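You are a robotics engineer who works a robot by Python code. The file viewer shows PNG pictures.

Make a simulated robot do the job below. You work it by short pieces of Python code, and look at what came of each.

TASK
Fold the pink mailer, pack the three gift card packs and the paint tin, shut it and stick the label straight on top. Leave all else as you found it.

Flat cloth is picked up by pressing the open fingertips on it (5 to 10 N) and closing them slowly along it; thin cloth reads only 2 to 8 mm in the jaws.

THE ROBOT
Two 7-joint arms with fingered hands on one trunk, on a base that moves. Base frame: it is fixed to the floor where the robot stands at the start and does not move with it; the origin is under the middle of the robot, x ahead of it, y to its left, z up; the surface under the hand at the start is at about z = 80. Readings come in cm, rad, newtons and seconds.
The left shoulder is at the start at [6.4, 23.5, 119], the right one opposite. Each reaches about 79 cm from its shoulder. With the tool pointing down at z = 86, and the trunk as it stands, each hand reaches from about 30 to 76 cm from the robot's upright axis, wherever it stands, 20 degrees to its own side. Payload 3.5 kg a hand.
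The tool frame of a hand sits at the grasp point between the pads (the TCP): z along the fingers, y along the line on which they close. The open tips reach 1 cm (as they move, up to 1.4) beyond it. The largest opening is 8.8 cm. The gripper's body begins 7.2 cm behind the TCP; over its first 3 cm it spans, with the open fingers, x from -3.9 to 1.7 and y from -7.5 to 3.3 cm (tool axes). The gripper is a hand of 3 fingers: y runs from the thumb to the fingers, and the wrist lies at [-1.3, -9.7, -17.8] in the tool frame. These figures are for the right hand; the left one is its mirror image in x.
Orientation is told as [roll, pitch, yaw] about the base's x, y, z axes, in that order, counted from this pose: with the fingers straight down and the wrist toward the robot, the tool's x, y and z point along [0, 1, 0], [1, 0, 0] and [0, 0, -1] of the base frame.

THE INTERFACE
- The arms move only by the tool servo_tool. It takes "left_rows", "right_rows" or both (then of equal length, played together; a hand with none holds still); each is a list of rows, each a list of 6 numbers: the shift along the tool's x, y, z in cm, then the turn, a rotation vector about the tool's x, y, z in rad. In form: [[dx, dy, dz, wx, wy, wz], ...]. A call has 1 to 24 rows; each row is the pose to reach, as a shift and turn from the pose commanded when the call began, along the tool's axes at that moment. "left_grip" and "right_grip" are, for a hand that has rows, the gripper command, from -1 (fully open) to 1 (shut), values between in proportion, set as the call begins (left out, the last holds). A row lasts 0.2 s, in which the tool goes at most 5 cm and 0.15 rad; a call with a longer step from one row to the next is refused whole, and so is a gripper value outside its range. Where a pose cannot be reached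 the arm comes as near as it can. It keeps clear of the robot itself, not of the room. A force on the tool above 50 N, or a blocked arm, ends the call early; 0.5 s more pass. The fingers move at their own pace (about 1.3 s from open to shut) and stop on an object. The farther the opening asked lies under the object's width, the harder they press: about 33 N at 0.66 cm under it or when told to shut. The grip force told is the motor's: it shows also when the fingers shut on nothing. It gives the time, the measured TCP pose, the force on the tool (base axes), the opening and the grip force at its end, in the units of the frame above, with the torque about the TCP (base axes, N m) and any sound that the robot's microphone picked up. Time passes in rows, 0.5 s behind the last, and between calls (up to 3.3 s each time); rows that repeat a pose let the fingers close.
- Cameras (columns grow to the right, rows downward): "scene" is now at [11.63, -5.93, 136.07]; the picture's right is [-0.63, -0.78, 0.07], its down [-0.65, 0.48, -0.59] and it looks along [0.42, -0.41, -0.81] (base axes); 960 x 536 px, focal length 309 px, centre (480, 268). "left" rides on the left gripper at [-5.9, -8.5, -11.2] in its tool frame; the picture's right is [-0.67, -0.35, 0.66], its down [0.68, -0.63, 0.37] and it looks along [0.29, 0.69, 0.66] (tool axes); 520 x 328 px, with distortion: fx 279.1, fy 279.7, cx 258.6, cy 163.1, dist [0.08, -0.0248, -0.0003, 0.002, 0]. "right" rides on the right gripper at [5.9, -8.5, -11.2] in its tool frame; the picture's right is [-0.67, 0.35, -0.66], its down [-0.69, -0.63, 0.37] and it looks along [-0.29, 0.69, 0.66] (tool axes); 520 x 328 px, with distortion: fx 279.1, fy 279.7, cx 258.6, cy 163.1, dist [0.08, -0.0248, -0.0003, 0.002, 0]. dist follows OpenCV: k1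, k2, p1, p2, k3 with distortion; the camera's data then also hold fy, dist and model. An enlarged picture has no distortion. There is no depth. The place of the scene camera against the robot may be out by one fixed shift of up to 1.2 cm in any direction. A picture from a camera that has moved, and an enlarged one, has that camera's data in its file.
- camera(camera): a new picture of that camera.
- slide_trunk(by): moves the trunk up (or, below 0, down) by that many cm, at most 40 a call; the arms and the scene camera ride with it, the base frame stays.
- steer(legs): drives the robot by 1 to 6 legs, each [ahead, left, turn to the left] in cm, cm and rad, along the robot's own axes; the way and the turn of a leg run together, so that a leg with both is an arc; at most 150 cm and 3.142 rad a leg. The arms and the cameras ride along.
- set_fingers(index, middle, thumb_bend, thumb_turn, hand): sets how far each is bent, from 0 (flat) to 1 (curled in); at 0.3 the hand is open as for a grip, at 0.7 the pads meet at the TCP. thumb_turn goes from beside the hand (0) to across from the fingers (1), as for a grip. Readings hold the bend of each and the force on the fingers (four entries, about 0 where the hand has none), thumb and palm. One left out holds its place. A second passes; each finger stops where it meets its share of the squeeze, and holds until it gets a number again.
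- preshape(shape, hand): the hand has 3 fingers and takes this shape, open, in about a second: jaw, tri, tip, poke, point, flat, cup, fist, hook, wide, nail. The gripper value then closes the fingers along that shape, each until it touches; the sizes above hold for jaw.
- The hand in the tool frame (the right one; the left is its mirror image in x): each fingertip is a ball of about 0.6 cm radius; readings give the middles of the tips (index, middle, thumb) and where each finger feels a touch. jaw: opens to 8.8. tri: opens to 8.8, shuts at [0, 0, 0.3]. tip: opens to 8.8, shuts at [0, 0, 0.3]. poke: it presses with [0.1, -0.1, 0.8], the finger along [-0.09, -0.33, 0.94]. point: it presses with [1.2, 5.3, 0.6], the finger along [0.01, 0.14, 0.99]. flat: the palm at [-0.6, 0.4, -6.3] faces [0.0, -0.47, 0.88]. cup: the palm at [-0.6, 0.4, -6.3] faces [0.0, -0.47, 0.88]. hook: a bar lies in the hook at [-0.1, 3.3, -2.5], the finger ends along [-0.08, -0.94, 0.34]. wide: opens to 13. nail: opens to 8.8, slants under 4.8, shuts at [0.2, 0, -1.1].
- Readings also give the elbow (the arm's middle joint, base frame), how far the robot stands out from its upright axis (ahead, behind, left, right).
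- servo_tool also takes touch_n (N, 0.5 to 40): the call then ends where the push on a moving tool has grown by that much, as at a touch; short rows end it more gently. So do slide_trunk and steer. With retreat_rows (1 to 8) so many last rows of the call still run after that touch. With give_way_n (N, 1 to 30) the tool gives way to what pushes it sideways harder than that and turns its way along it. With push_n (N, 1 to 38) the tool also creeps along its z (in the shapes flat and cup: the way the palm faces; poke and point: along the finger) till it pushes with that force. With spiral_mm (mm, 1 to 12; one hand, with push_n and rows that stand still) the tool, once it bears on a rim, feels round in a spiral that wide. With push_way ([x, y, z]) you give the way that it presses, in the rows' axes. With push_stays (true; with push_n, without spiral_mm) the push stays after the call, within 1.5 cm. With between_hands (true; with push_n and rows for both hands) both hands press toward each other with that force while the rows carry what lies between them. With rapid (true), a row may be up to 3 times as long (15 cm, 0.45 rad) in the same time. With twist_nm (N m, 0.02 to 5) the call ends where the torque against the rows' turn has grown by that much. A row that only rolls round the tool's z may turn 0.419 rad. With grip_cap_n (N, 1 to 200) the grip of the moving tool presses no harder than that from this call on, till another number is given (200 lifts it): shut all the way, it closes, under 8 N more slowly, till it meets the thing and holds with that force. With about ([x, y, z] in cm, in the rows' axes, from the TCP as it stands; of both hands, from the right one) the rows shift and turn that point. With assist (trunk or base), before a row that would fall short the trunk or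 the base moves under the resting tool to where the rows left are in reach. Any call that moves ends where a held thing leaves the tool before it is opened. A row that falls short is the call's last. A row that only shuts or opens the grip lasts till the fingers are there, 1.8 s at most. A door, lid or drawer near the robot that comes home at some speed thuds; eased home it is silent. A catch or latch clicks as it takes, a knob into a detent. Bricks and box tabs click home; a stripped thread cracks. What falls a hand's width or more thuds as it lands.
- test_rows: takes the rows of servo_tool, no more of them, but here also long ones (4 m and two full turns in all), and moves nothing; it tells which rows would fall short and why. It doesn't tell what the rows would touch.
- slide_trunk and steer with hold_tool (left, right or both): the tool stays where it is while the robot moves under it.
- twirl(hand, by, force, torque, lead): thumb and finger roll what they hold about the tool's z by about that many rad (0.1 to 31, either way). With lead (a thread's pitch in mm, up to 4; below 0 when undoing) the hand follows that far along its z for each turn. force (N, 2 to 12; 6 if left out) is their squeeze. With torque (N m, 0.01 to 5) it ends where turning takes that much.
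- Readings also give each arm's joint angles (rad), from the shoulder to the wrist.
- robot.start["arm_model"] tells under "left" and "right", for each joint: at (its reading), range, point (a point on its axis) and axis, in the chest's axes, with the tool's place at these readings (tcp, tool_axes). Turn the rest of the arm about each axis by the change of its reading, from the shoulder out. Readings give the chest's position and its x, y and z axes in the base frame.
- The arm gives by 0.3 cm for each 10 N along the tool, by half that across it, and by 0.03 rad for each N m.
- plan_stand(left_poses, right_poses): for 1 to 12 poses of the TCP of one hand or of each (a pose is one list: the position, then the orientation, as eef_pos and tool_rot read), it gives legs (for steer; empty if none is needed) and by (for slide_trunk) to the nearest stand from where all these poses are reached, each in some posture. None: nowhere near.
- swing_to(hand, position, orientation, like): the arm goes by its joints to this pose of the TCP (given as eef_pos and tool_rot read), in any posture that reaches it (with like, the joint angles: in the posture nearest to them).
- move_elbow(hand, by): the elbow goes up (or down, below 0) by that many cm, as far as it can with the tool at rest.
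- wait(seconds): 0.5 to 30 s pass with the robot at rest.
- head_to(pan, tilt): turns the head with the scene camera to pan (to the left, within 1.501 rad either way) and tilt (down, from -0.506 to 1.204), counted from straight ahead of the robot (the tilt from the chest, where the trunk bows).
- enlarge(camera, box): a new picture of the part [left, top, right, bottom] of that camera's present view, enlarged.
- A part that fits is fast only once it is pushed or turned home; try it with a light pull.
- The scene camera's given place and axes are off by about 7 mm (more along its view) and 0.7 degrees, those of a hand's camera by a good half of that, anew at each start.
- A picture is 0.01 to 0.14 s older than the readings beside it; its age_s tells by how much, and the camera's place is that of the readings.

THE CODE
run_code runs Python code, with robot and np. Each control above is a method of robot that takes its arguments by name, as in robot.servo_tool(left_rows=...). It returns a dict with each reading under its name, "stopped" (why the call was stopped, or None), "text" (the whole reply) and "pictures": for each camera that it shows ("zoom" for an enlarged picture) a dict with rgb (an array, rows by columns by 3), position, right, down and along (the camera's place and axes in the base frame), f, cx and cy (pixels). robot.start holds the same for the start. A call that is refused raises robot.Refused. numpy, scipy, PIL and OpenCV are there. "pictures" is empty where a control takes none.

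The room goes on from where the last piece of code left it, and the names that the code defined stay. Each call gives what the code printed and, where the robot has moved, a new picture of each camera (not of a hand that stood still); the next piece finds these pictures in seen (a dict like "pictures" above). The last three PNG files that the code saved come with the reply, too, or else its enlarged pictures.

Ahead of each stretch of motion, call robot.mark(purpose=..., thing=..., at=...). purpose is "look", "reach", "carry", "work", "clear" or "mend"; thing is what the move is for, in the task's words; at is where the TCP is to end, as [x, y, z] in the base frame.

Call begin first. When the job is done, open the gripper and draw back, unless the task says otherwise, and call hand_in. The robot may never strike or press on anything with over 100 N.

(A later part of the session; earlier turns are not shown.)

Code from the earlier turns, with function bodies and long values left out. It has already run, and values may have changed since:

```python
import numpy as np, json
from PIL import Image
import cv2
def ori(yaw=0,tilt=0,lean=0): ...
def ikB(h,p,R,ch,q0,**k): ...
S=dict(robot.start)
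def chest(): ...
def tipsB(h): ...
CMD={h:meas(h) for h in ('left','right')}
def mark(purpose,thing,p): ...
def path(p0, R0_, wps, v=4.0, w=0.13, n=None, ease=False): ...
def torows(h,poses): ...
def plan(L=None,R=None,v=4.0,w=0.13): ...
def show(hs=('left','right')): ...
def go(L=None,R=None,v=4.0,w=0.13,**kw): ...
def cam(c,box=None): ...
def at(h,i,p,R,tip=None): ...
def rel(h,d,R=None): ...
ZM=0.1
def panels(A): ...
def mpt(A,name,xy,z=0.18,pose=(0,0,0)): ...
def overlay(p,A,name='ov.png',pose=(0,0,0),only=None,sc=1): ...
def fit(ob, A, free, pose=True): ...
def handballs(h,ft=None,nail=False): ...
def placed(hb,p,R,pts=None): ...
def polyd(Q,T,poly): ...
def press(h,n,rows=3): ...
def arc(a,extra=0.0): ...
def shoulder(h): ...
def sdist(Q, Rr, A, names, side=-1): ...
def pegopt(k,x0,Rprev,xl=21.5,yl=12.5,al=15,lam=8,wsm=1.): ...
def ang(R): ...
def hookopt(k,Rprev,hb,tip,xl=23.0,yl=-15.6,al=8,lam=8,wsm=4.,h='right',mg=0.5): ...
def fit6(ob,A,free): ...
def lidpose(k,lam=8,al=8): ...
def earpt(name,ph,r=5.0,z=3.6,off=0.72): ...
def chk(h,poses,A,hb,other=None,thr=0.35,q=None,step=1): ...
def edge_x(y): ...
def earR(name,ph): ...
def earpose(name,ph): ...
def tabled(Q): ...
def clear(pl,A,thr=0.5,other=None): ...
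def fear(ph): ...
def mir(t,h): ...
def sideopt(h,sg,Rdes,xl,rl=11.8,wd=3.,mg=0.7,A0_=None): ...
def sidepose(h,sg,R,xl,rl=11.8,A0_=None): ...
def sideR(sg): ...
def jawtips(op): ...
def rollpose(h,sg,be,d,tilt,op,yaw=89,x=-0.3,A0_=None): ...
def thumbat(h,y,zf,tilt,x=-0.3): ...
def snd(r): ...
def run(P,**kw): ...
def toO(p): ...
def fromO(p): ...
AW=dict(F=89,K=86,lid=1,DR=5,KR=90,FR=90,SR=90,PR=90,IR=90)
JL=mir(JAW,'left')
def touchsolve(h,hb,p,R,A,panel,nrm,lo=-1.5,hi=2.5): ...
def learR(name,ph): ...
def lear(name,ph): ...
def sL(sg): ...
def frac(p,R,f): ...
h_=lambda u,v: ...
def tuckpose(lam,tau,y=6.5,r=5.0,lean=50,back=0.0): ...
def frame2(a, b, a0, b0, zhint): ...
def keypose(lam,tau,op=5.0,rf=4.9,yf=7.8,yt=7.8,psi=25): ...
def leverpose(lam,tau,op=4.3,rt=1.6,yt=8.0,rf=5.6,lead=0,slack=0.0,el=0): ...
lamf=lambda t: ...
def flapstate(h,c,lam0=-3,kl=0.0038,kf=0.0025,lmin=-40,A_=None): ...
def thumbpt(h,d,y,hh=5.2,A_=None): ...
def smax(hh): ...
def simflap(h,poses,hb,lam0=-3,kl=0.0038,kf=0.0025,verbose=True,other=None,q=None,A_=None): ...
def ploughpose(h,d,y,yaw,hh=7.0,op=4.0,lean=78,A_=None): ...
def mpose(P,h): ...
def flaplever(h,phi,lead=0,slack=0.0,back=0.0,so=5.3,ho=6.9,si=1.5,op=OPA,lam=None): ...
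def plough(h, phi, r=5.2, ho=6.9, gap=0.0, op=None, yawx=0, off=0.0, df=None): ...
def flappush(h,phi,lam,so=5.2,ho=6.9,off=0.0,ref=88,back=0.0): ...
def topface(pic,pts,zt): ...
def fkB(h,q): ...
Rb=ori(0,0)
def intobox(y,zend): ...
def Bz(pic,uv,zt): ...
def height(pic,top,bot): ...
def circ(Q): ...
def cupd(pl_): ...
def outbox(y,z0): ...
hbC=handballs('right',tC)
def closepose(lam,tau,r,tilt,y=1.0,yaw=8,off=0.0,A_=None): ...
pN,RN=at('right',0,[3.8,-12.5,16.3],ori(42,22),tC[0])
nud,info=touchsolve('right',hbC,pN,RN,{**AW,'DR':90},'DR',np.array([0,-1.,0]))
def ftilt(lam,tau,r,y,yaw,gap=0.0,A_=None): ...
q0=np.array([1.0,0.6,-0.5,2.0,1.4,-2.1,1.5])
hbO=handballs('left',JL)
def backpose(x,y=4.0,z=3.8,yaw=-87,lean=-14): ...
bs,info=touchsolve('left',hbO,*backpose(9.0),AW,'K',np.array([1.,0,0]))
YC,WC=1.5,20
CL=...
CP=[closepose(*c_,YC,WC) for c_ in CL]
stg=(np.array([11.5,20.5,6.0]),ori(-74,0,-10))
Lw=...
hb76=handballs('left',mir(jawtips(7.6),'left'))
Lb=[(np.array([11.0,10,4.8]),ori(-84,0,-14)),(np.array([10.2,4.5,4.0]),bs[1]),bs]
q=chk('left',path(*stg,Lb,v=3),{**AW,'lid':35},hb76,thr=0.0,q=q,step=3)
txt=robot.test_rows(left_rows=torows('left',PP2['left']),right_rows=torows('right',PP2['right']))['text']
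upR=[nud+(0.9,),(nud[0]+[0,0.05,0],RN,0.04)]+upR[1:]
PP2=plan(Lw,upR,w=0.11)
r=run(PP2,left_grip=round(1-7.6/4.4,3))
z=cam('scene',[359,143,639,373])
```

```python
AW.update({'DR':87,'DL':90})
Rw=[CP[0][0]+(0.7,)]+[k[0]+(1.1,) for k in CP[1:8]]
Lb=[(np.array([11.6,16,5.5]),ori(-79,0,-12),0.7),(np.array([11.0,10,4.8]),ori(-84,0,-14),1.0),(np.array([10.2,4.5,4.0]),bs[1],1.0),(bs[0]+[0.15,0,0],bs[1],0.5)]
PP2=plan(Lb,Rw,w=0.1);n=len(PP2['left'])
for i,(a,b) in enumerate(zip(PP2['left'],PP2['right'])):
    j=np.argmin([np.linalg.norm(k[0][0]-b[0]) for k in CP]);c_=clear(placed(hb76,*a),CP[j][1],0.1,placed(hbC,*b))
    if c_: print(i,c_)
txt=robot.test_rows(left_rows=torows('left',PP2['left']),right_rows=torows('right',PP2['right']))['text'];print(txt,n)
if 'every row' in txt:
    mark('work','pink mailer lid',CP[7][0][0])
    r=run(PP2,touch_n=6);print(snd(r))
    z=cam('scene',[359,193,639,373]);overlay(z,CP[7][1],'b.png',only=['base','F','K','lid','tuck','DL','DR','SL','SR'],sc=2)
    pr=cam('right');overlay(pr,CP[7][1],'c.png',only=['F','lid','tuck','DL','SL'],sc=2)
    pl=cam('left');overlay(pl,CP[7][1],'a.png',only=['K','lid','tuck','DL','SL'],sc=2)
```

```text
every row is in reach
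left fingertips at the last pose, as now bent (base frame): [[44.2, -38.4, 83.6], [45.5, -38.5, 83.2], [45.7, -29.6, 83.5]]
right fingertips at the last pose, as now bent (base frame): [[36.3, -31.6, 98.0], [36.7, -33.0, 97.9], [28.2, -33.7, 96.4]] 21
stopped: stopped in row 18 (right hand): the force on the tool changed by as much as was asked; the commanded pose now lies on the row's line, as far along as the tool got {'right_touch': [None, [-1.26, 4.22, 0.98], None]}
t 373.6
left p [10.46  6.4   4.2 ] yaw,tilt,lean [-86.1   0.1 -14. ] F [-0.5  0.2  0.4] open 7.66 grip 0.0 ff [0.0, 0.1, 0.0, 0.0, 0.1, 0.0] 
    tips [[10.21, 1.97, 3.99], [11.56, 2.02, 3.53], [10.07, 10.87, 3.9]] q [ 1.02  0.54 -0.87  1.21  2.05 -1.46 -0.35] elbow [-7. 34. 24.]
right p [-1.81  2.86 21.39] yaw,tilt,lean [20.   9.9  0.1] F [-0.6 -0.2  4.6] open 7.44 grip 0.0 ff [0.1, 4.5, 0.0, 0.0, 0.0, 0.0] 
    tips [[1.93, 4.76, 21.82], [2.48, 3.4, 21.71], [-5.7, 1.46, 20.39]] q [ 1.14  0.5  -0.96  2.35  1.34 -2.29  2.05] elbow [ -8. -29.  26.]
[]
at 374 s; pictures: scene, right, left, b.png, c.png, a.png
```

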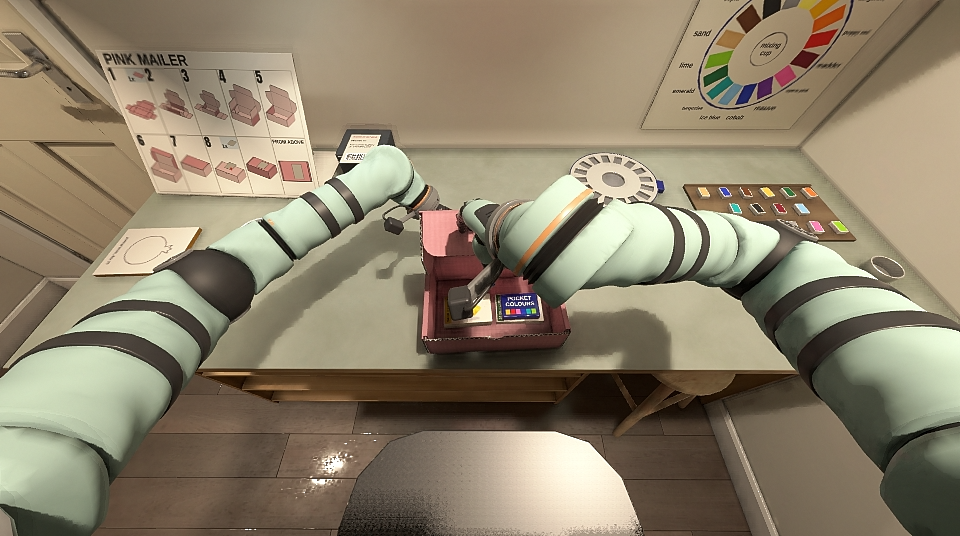

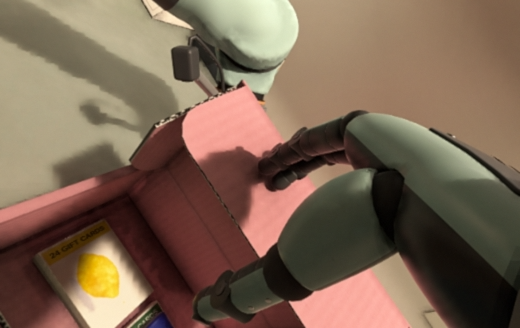

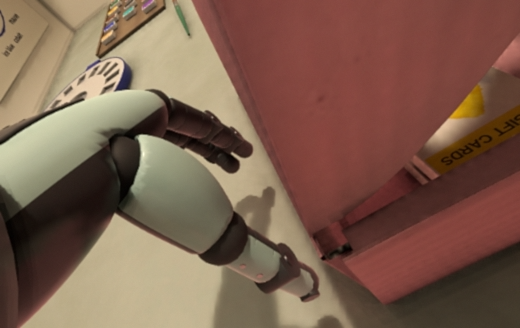

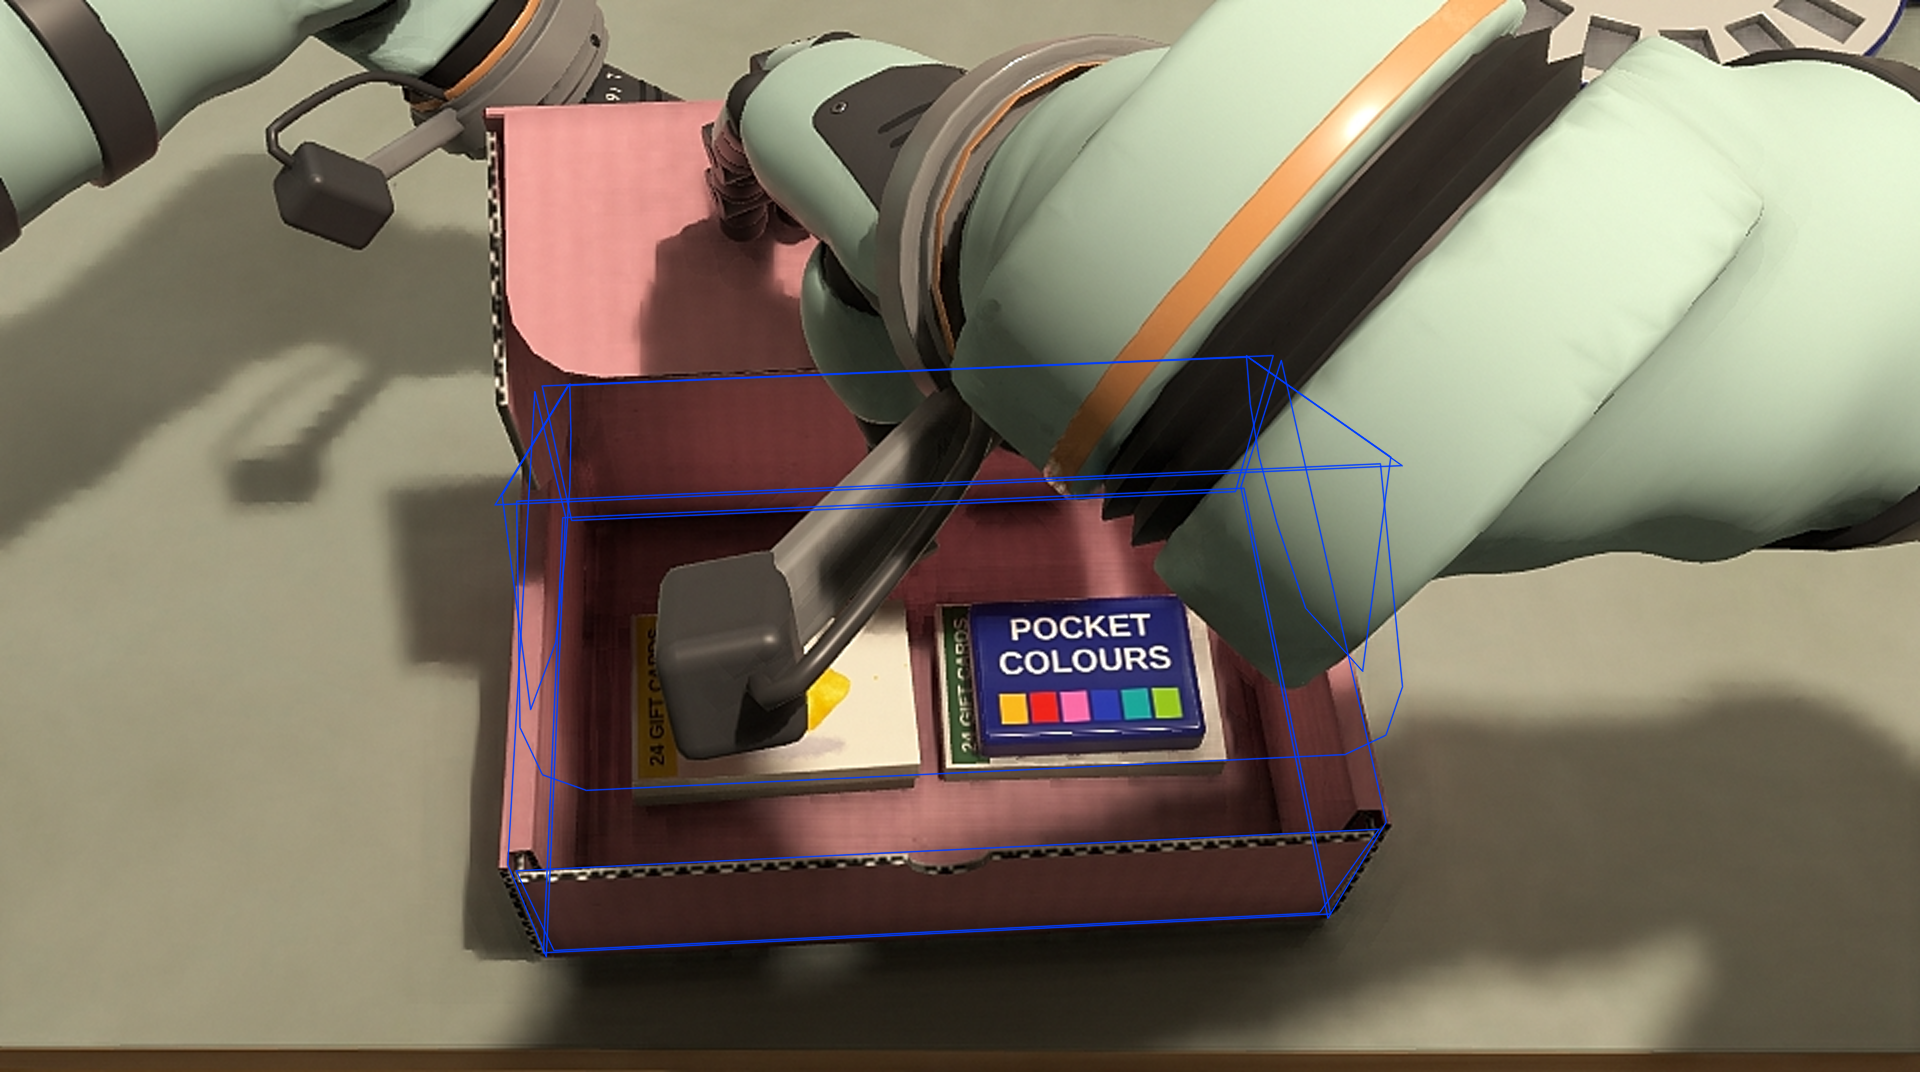

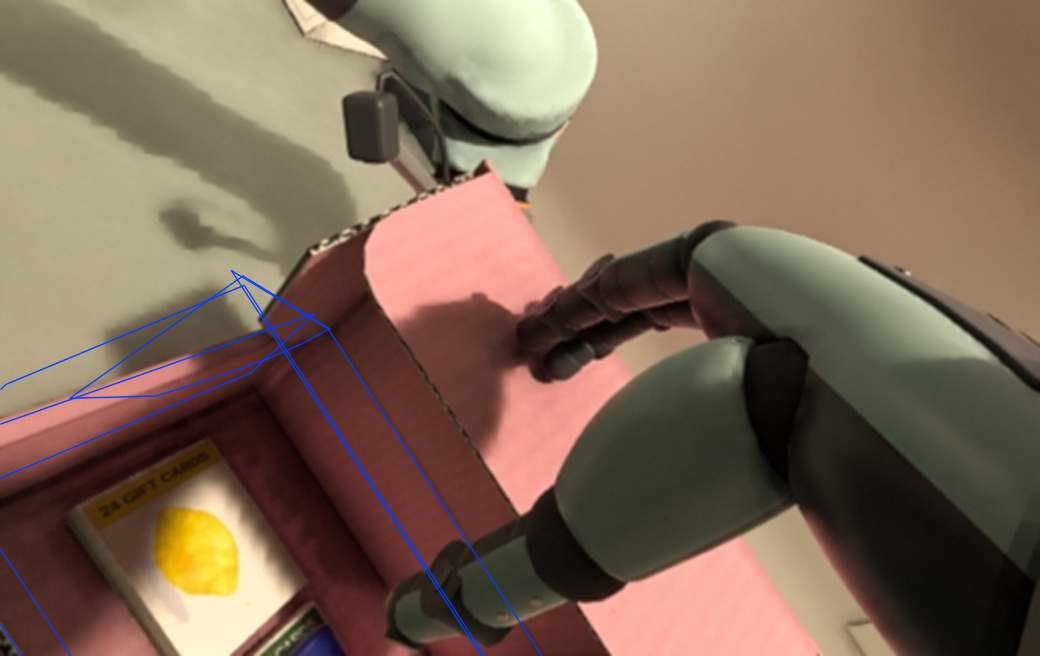

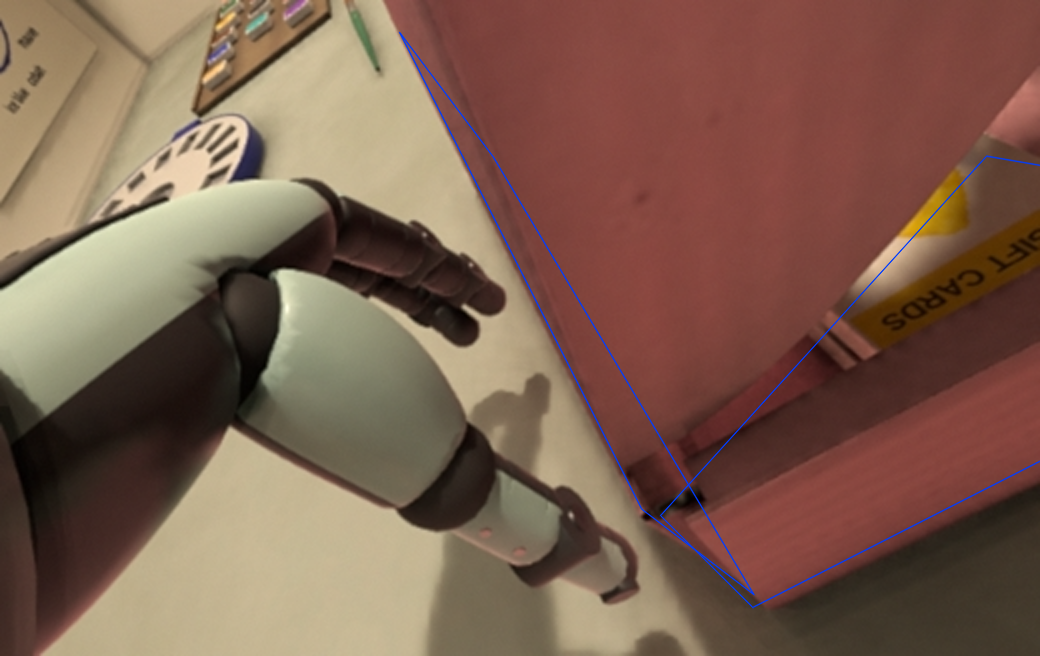

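```python
import inspect
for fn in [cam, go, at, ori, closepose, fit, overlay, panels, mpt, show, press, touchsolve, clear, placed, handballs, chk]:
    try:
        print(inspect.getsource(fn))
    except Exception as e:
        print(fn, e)
print(AW)
```

```text
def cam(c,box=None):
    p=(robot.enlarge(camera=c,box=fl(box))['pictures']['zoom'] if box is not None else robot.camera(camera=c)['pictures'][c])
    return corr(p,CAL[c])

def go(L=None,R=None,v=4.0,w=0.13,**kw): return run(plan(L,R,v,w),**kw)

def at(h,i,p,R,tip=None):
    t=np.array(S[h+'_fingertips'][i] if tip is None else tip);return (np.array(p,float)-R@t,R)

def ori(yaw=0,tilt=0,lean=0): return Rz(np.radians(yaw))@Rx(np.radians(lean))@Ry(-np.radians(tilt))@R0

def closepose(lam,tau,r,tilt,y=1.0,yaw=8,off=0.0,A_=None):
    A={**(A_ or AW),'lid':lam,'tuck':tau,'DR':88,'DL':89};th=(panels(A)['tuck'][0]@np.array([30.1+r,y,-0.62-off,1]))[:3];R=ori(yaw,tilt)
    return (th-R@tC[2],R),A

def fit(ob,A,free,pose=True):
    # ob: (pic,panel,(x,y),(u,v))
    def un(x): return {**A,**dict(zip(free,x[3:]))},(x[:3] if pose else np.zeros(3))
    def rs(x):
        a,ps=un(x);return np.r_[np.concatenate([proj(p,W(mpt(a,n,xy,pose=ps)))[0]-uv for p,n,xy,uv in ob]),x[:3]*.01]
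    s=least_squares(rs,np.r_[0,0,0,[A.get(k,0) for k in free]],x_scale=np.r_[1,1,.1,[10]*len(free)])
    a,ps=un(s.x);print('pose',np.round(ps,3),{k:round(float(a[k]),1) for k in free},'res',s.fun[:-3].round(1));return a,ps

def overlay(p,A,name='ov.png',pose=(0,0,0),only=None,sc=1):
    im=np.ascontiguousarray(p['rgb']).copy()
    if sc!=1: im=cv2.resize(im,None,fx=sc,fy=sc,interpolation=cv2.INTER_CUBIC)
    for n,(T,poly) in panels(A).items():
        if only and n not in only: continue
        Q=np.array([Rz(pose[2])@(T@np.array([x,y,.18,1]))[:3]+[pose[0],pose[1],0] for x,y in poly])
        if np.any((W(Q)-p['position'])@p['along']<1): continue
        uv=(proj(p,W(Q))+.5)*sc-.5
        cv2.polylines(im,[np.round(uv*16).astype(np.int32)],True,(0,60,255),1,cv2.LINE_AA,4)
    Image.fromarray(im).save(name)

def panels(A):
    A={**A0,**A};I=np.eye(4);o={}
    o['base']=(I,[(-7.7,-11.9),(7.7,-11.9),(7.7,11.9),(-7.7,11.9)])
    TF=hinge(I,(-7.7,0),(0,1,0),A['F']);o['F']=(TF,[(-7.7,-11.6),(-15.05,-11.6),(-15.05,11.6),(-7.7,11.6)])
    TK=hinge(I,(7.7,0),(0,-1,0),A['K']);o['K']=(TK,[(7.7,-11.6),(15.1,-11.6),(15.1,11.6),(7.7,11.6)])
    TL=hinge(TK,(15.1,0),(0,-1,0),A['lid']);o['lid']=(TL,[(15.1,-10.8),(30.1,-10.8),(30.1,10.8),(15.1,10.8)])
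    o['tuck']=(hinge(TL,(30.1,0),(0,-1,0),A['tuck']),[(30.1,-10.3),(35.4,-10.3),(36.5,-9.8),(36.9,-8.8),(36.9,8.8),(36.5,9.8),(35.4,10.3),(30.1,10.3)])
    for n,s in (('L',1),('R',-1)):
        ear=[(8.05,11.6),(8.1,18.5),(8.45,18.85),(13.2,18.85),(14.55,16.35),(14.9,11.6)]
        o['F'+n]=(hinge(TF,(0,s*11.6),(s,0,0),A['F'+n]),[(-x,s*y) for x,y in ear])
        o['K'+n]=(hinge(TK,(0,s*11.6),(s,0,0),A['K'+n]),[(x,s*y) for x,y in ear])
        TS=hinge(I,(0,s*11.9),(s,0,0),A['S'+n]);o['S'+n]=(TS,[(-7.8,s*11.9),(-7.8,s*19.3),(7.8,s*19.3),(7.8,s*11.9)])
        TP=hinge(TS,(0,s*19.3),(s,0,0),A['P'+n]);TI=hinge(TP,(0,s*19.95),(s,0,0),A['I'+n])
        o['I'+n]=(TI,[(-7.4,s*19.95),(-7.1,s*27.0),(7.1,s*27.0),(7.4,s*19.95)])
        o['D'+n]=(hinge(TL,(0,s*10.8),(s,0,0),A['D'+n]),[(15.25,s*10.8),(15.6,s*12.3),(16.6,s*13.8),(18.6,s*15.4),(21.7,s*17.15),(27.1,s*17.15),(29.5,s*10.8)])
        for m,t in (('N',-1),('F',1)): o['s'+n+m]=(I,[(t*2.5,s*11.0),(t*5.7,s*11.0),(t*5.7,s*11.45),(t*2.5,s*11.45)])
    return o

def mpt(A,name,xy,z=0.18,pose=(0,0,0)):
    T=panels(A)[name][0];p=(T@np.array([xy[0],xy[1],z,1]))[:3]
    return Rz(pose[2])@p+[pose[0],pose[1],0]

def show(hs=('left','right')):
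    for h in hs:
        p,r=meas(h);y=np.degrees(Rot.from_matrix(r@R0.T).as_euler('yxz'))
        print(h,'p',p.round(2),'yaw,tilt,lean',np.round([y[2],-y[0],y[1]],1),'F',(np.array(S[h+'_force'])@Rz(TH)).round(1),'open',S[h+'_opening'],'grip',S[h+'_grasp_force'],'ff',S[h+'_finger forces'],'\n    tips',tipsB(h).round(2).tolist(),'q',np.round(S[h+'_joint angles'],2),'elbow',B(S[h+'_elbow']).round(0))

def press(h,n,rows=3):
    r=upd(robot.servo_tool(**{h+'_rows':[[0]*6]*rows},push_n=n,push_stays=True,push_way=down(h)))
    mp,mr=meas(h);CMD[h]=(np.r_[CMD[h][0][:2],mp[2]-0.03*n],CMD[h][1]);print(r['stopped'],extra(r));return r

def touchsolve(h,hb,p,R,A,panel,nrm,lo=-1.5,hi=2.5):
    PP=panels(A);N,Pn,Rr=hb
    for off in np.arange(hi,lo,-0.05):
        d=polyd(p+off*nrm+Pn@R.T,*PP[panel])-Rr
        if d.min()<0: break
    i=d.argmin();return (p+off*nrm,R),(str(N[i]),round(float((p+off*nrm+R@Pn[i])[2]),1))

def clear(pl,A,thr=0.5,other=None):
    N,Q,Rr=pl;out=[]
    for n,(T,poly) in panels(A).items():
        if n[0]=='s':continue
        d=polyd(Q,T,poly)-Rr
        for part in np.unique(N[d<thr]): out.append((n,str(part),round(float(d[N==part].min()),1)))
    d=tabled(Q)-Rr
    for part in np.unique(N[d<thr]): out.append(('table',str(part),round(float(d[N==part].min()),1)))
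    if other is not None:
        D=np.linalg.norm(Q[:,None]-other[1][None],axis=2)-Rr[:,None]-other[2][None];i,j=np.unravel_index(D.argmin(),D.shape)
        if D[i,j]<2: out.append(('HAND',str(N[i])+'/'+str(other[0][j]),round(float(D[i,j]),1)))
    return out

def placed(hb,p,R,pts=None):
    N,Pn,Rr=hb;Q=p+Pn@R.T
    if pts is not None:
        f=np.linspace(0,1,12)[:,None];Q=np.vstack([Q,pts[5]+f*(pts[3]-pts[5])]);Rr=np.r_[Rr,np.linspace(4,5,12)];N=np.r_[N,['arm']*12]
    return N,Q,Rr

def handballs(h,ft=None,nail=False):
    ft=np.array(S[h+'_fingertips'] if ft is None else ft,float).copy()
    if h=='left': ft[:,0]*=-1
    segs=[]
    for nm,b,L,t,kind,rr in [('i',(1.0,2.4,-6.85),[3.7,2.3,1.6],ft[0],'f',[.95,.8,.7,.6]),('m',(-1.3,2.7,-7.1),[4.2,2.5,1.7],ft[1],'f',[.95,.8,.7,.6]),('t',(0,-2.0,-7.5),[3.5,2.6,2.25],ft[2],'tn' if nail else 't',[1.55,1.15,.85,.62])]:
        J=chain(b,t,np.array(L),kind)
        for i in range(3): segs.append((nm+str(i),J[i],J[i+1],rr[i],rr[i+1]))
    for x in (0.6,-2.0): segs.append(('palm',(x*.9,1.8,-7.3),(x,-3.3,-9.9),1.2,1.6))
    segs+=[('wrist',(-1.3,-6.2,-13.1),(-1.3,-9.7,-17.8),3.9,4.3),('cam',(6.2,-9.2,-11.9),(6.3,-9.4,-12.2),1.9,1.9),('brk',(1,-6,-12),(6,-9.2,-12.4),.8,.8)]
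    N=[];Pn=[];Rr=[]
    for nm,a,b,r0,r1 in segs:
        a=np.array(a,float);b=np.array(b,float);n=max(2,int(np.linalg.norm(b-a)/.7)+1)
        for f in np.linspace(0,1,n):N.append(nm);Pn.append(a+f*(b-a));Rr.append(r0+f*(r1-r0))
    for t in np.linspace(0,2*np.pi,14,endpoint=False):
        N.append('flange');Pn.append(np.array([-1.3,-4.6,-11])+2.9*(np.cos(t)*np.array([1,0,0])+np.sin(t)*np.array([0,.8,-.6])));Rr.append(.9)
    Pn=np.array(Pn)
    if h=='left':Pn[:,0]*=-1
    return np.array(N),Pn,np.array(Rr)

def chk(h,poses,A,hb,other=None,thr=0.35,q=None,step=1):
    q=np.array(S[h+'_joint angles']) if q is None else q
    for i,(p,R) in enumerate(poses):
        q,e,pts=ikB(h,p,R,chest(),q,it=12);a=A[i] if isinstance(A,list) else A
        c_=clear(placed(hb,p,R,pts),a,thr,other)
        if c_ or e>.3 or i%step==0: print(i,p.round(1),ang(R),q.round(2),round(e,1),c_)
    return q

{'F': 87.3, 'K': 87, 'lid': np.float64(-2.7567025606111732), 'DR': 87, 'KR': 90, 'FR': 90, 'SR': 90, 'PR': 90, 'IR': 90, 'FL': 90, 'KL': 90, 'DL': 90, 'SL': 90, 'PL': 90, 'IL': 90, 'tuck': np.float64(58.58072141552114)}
at 374 s; pictures: none, as the robot has not moved
```

```python
ps=cam('scene');Image.fromarray(cv2.resize(ps['rgb'],None,fx=2,fy=2,interpolation=cv2.INTER_CUBIC)).save('a.png')
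pl_=cam('left');Image.fromarray(cv2.resize(pl_['rgb'],None,fx=2,fy=2,interpolation=cv2.INTER_CUBIC)).save('b.png')
pr=cam('right');Image.fromarray(cv2.resize(pr['rgb'],None,fx=2,fy=2,interpolation=cv2.INTER_CUBIC)).save('c.png')
show()
print(CL)
for p,R in CP: print(p.round(2),ang(R))
```

```text
left p [10.46  6.4   4.2 ] yaw,tilt,lean [-86.1   0.1 -14. ] F [-0.5  0.2  0.4] open 7.66 grip 0.0 ff [0.0, 0.1, 0.0, 0.0, 0.1, 0.0] 
    tips [[10.21, 1.97, 3.99], [11.56, 2.02, 3.53], [10.07, 10.87, 3.9]] q [ 1.02  0.54 -0.87  1.21  2.05 -1.46 -0.35] elbow [-7. 34. 24.]
right p [-1.81  2.86 21.39] yaw,tilt,lean [20.   9.9  0.1] F [-0.6 -0.2  4.6] open 7.44 grip 0.0 ff [0.1, 4.5, 0.0, 0.0, 0.0, 0.0] 
    tips [[1.93, 4.76, 21.82], [2.48, 3.4, 21.71], [-5.7, 1.46, 20.39]] q [ 1.14  0.5  -0.96  2.35  1.34 -2.29  2.05] elbow [ -8. -29.  26.]
[(-3, 59, 5.7, 5), (4, 59.5, 5.65, 5), (12, 60, 5.6, 6), (20, 61, 5.5, 7), (28, 62, 5.45, 8), (36, 63, 5.35, 9), (44, 65, 5.3, 10), (50, 67, 5.2, 11), (53, 78, 5.1, 12), (56, 90, 4.95, 13), (60, 102, 4.85, 14), (65, 102, 4.8, 15.5), (70, 101, 4.8, 19.5)]
Traceback (most recent call last):
  File "code151", line 6, in <module>
    for p,R in CP: print(p.round(2),ang(R))
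                         ^^^^^^^
AttributeError: 'tuple' object has no attribute 'round'. Did you mean: 'count'?
at 374 s; pictures: a.png, b.png, c.png
```

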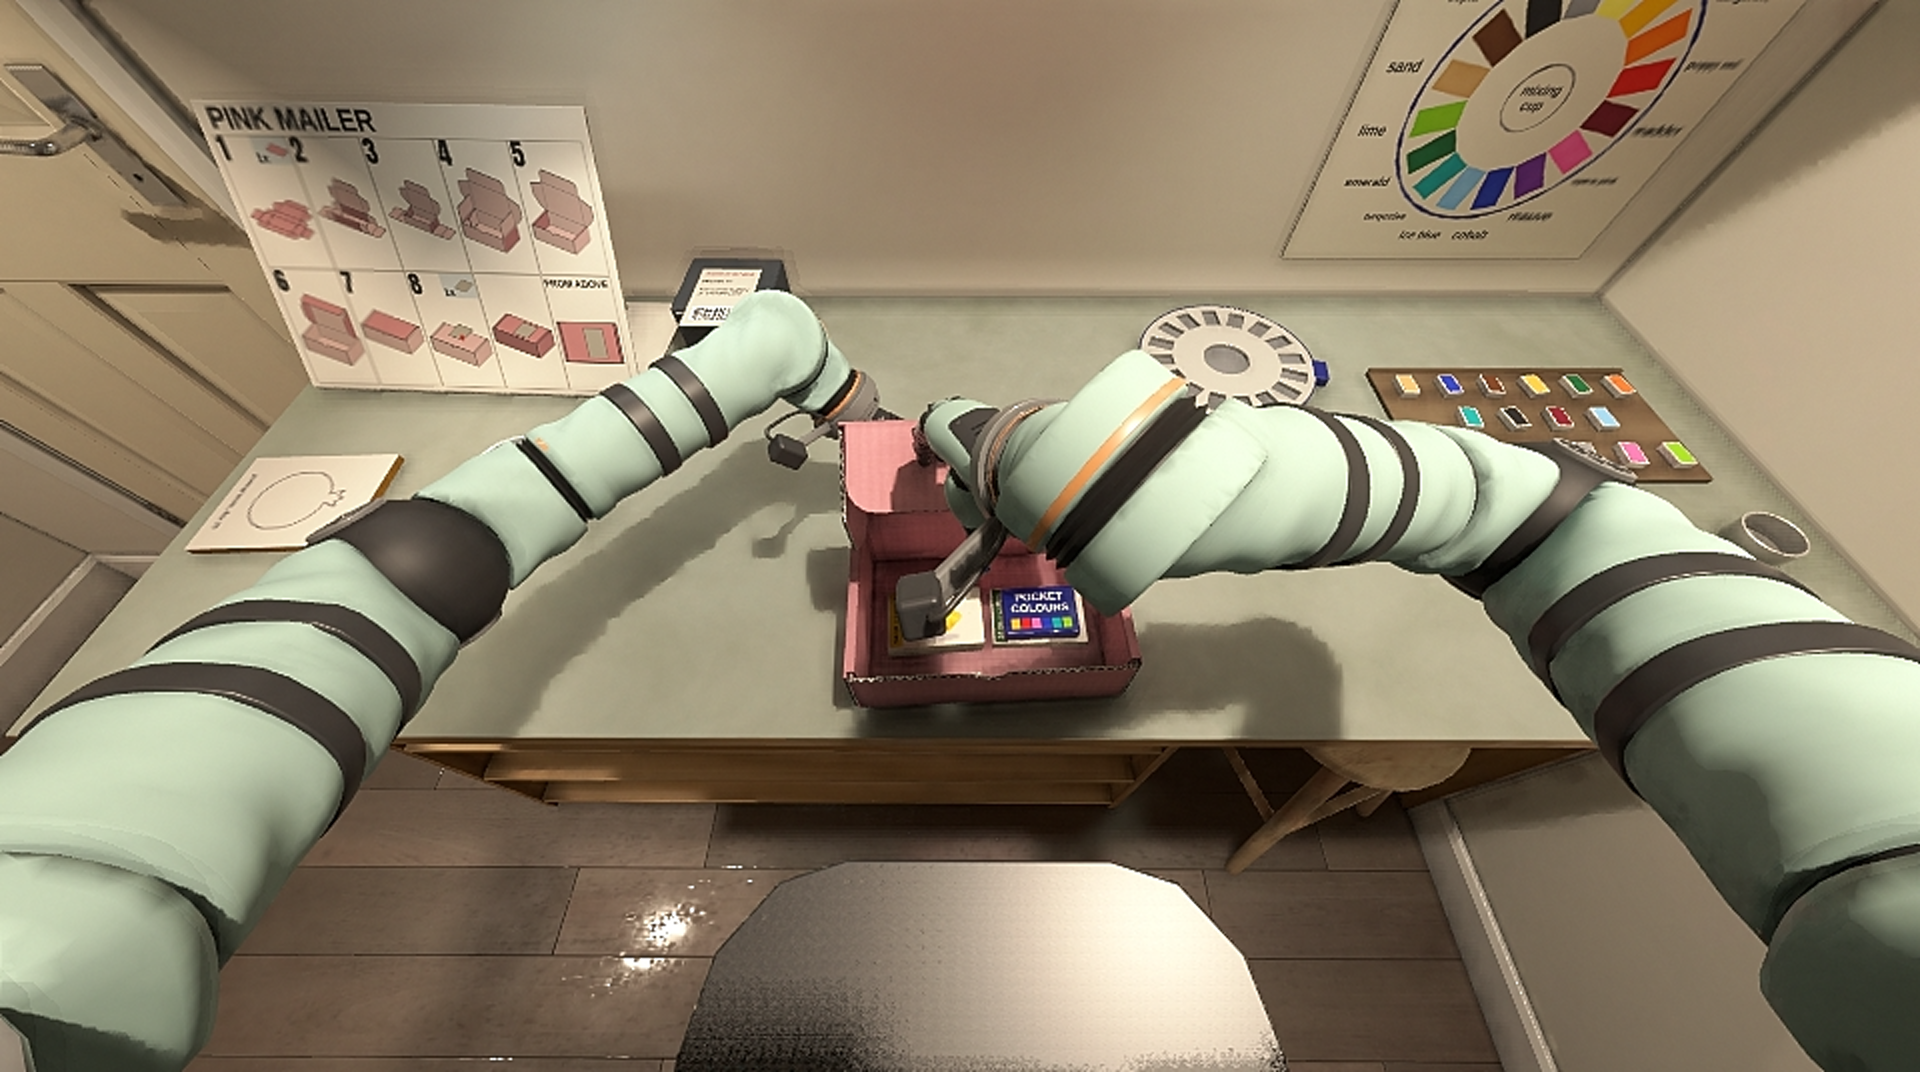

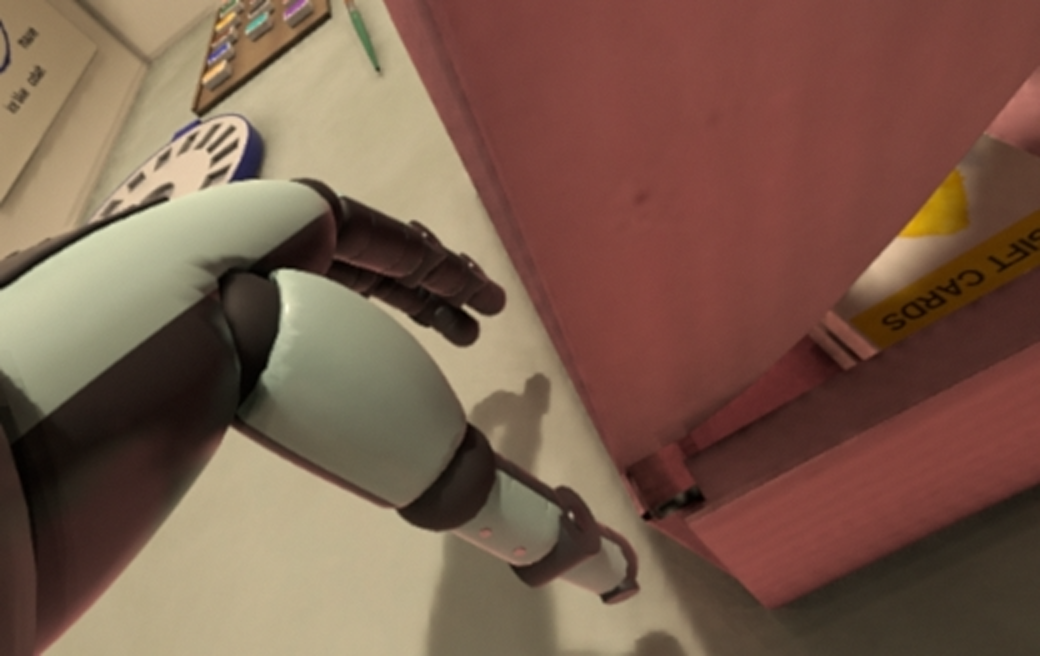

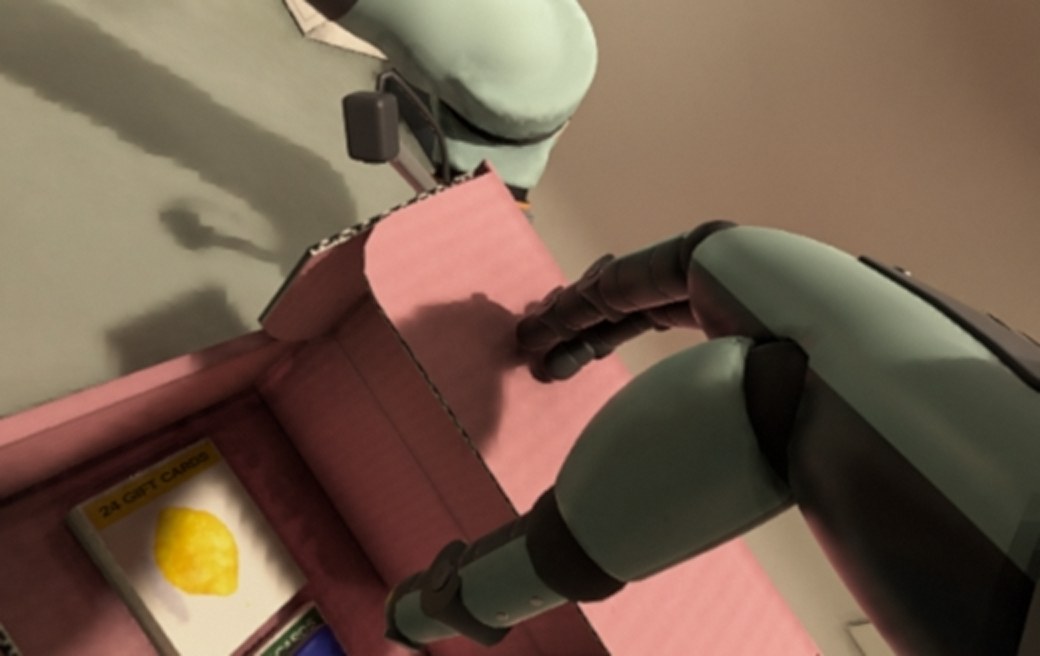

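```python
z=cam('scene',[400,190,600,370]);print(z['rgb'].shape)
ob=[(pr,'lid',(30.1,10.8),h_(487,161)),(pr,'DL',(27.1,17.15),h_(310,252)),(pr,'DL',(21.7,17.15),h_(262,320)),(pr,'tuck',(36.9,8.8),h_(372,290)),(pr,'tuck',(30.1,10.3),h_(493,173)),
    (ps,'lid',(30.1,10.8),h_(840,423)),(ps,'tuck',(36.9,8.8),h_(866,512)),(ps,'DL',(27.1,17.15),h_(841,497))]
A1,pp=fit(ob,{**AW,'lid':15,'tuck':80},['lid','tuck','DL'],pose=False)
overlay(pr,A1,'a.png',sc=2);overlay(pl_,A1,'b.png',sc=2);overlay(z,A1,'c.png',sc=2)
```

```text
(536, 960, 3)
pose [0. 0. 0.] {'lid': 12.8, 'tuck': 107.2, 'DL': 90.2} res [ 1.6 -2.3  4.1 -3.1  0.4 -0.6 -5.1 -3.1  2.7 -2.1 -0.7 -0.2  1.6  1.1  1.7 11.2]
at 374 s; pictures: a.png, b.png, c.png
```

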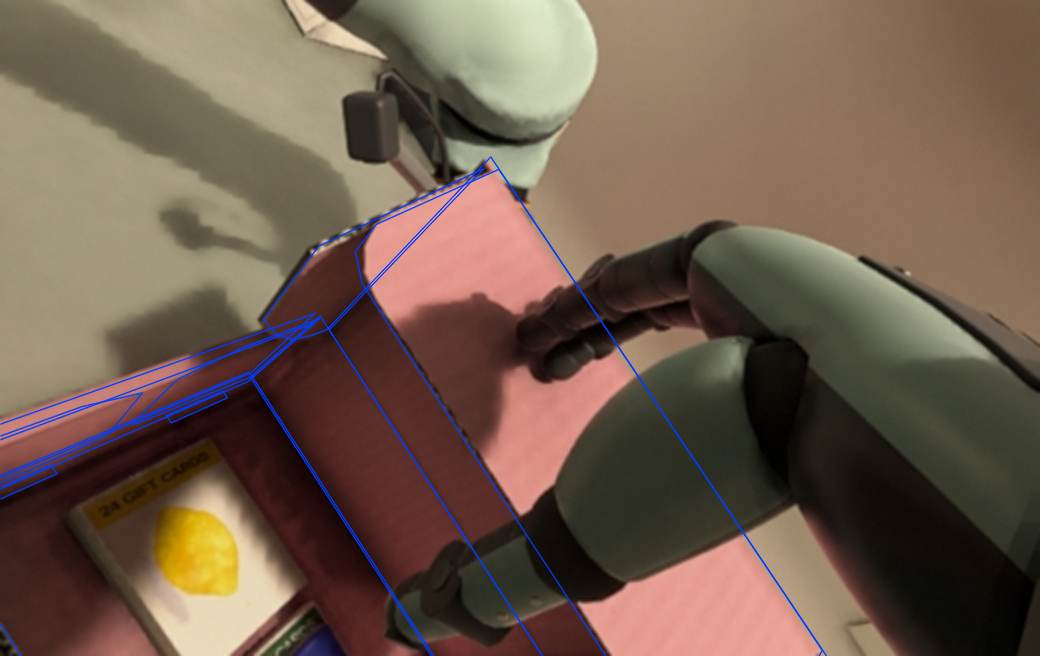

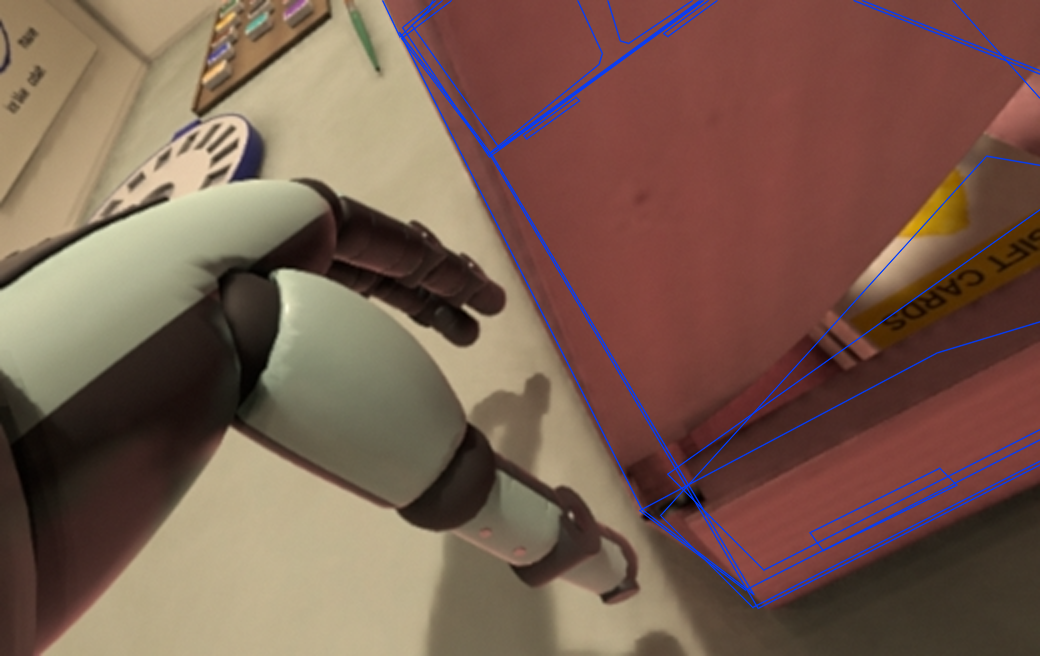

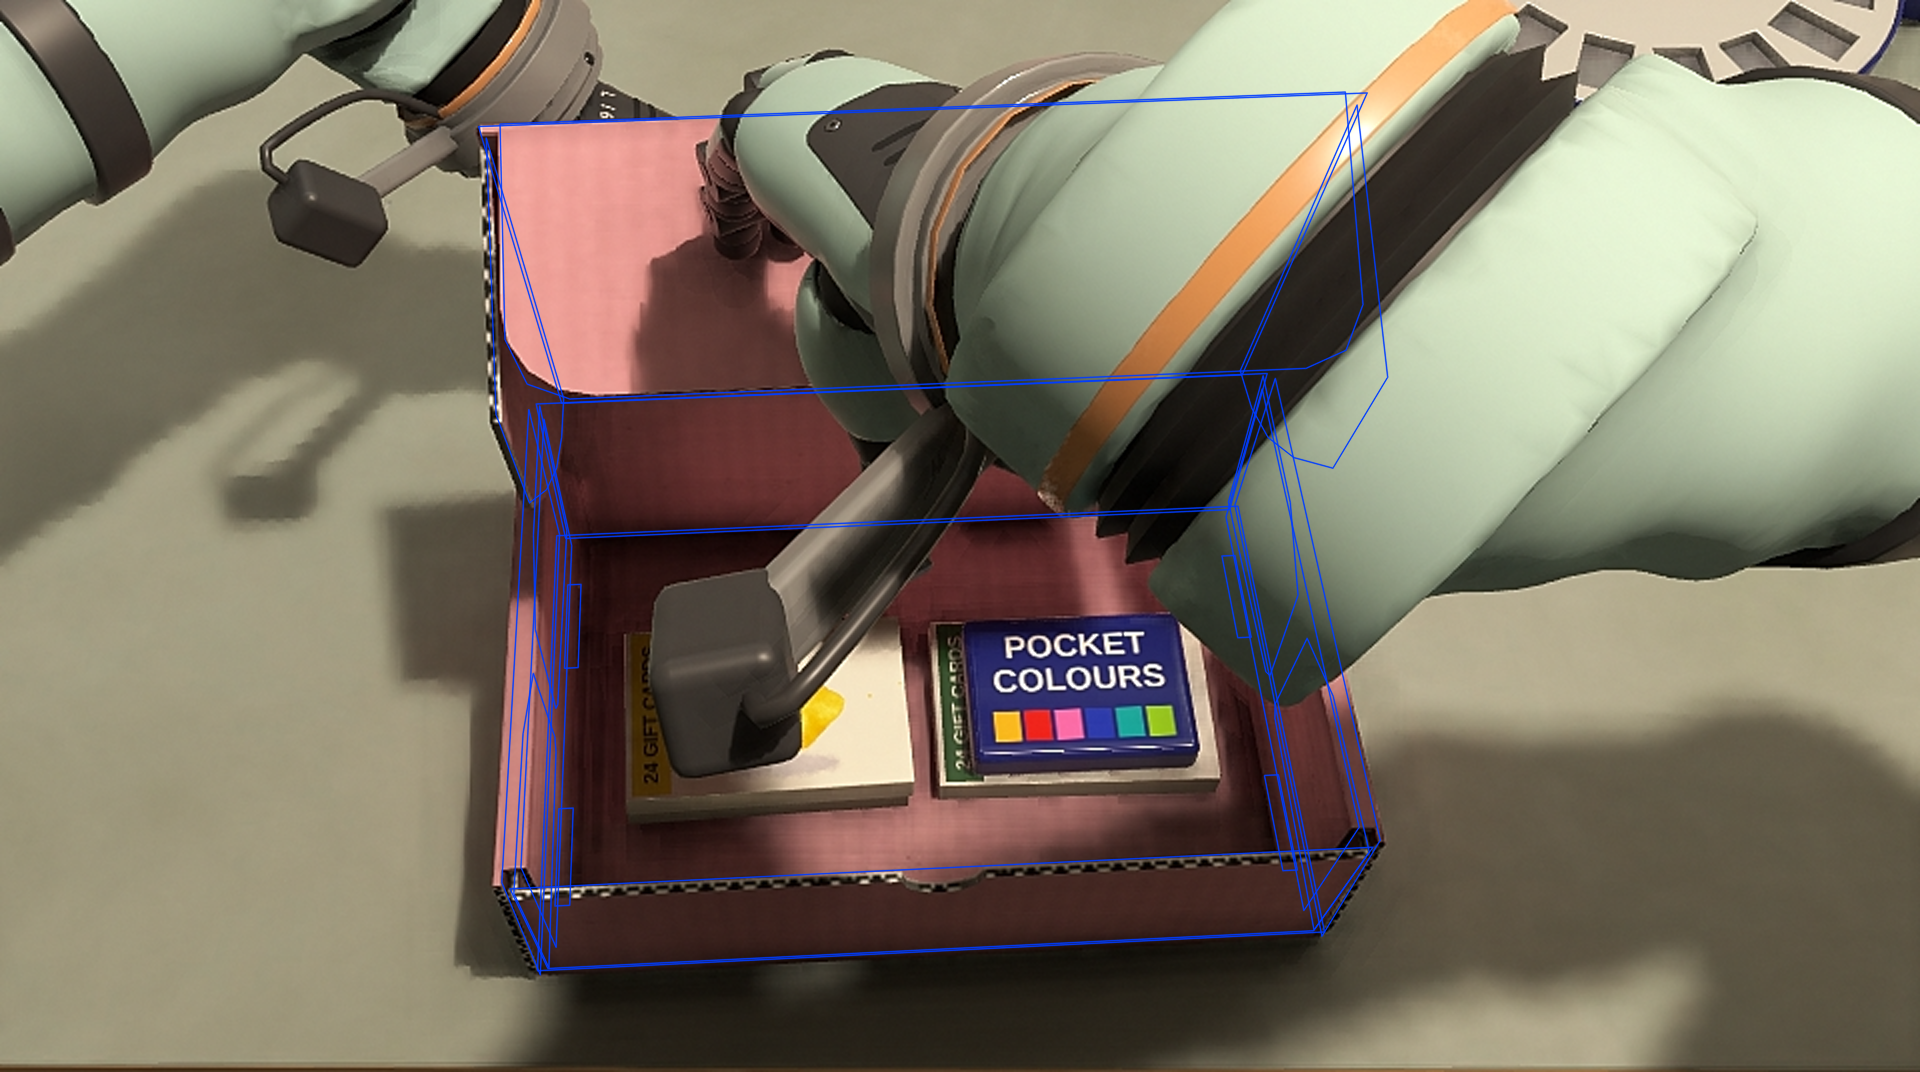

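```python
def Aof(lam,tau): return {**AW,'lid':lam,'tuck':tau,'DR':88,'DL':89}
def lidpose(lam,d,tilt,yaw=10,op=8.8,y=3.0,pre=0.0):
    t=jawtips(op);T=panels(Aof(lam,60))['lid'][0];R=ori(yaw,tilt);n=-T[:3,2]
    c=(T@np.array([30.1-d,y,ZM-0.09-0.6+pre,1]))[:3]
    f=t[:2]@R.T;i=np.argmin(f@n)
    return (c-f[i],R)
print(ZM)
hbO=handballs('right',jawtips(8.8))
q=np.array(S['right_joint angles'])
for lam,d,tilt in [(0,1.2,5),(5,1.2,5),(5,1.2,0),(15,1.4,0),(25,1.6,-3),(35,1.9,-5),(43,2.3,-5),(50,3.5,-5),(50,4.5,-5),(50,5,-9)]:
    p,R=lidpose(lam,d,tilt);q,e,pts=ikB('right',p,R,chest(),q,it=20)
    print(lam,d,tilt,p.round(1),q.round(2),round(e,2),clear(placed(hbO,p,R,pts),Aof(lam,64),0.8))
```

```text
0.1
0 1.2 5 [ 4.7  1.7 21. ] [ 1.17  0.49 -0.9   2.1   1.36 -2.23  1.99] 0.0 [('lid', 'i1', -0.3), ('lid', 'i2', -0.3), ('lid', 'm1', 0.6), ('lid', 'm2', 0.3), ('tuck', 'i1', -0.3), ('tuck', 'i2', -0.3), ('tuck', 'm1', 0.6), ('tuck', 'm2', 0.5), ('tuck', 't0', 0.5)]
5 1.2 5 [ 3.5  1.7 21.1] [ 1.17  0.5  -0.91  2.14  1.39 -2.27  2.05] 0.0 [('lid', 'i1', -0.2), ('lid', 'i2', -0.2), ('lid', 'm1', 0.7), ('lid', 'm2', 0.3), ('tuck', 'i1', -0.2), ('tuck', 'i2', -0.2), ('tuck', 'm1', 0.7), ('tuck', 'm2', 0.6), ('tuck', 't0', 0.5)]
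5 1.2 0 [ 3.5  1.7 21.5] [ 1.21  0.49 -0.89  2.08  1.53 -2.3   2.06] 0.0 [('lid', 'i1', -0.1), ('lid', 'i2', -0.1), ('lid', 'm2', 0.3), ('tuck', 'i1', -0.1), ('tuck', 'i2', -0.1), ('tuck', 'm2', 0.7), ('tuck', 't0', 0.7), ('tuck', 't1', 0.7)]
15 1.4 0 [ 1.1  1.7 21.1] [ 1.22  0.51 -0.93  2.16  1.58 -2.35  2.18] 0.0 [('lid', 'i1', 0.1), ('lid', 'i2', -0.0), ('lid', 'm2', 0.3), ('tuck', 'i1', 0.1), ('tuck', 'i2', 0.1), ('tuck', 't1', 0.6)]
25 1.6 -3 [-1.1  1.7 20.6] [ 1.24  0.52 -0.97  2.2   1.68 -2.38  2.28] 0.0 [('lid', 'i1', 0.4), ('lid', 'i2', -0.0), ('lid', 'm2', 0.2), ('tuck', 'i1', 0.4), ('tuck', 'i2', 0.4), ('tuck', 't2', 0.7)]
35 1.9 -5 [-3.   1.7 19.6] [ 1.25  0.52 -1.01  2.24  1.72 -2.4   2.36] 0.0 [('lid', 'i1', 0.7), ('lid', 'i2', -0.0), ('lid', 'm2', 0.2), ('tuck', 't2', 0.7)]
43 2.3 -5 [-4.3  1.7 18.3] [ 1.22  0.51 -1.05  2.28  1.69 -2.41  2.41] 0.0 [('lid', 'i2', 0.0), ('lid', 'm2', 0.1)]
50 3.5 -5 [-4.6  1.7 16.4] [ 1.16  0.5  -1.06  2.28  1.62 -2.41  2.38] 0.0 [('lid', 'i2', -0.0), ('lid', 'm2', 0.1)]
50 4.5 -5 [-3.9  1.7 15.8] [ 1.12  0.49 -1.05  2.25  1.57 -2.4   2.32] 0.0 [('lid', 'i2', -0.0), ('lid', 'm2', 0.1), ('tuck', 't2', -0.1)]
50 5 -9 [-3.5  1.7 15.8] [ 1.14  0.48 -1.02  2.19  1.64 -2.38  2.28] 0.0 [('lid', 'i2', -0.0), ('lid', 'm2', 0.1), ('tuck', 't2', 0.1)]
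at 374 s; pictures: none, as the robot has not moved
```

```python
tO=jawtips(8.8)
R1=ori(12,2)
w1=(np.array([4.6,3.6,25.4])-R1@tO[0],R1)
print(w1[0], CMD['right'][0])
mark('mend','mailer lid',lidpose(5,1.5,0)[0])
r=go(R=[(w1[0],w1[1])],v=2.0,right_grip=-1)
pr=cam('right');z=cam('scene',[400,190,600,370])
overlay(pr,Aof(5,66),'a.png',sc=2,only=['lid','tuck','DL','DR','F']);overlay(z,Aof(5,66),'c.png',sc=2,only=['lid','tuck','DL','DR','F'])
```

```text
[-0.155  2.099 25.407] [-1.81   2.863 21.39 ]
t 374.5
right p [ 0.06  2.06 25.32] yaw,tilt,lean [12.   1.5  0.1] F [-0.7 -0.9  0.3] open 8.19 grip 0.1 ff [0.0, 0.0, 0.1, 0.0, 0.1, 0.0] 
    tips [[4.74, 3.58, 25.18], [5.3, 2.23, 25.13], [-4.84, 0.99, 25.11]] q [ 1.37  0.54 -0.92  2.21  1.74 -2.39  2.28] elbow [ -6. -28.  33.]
at 375 s; pictures: scene, right, a.png, c.png
```

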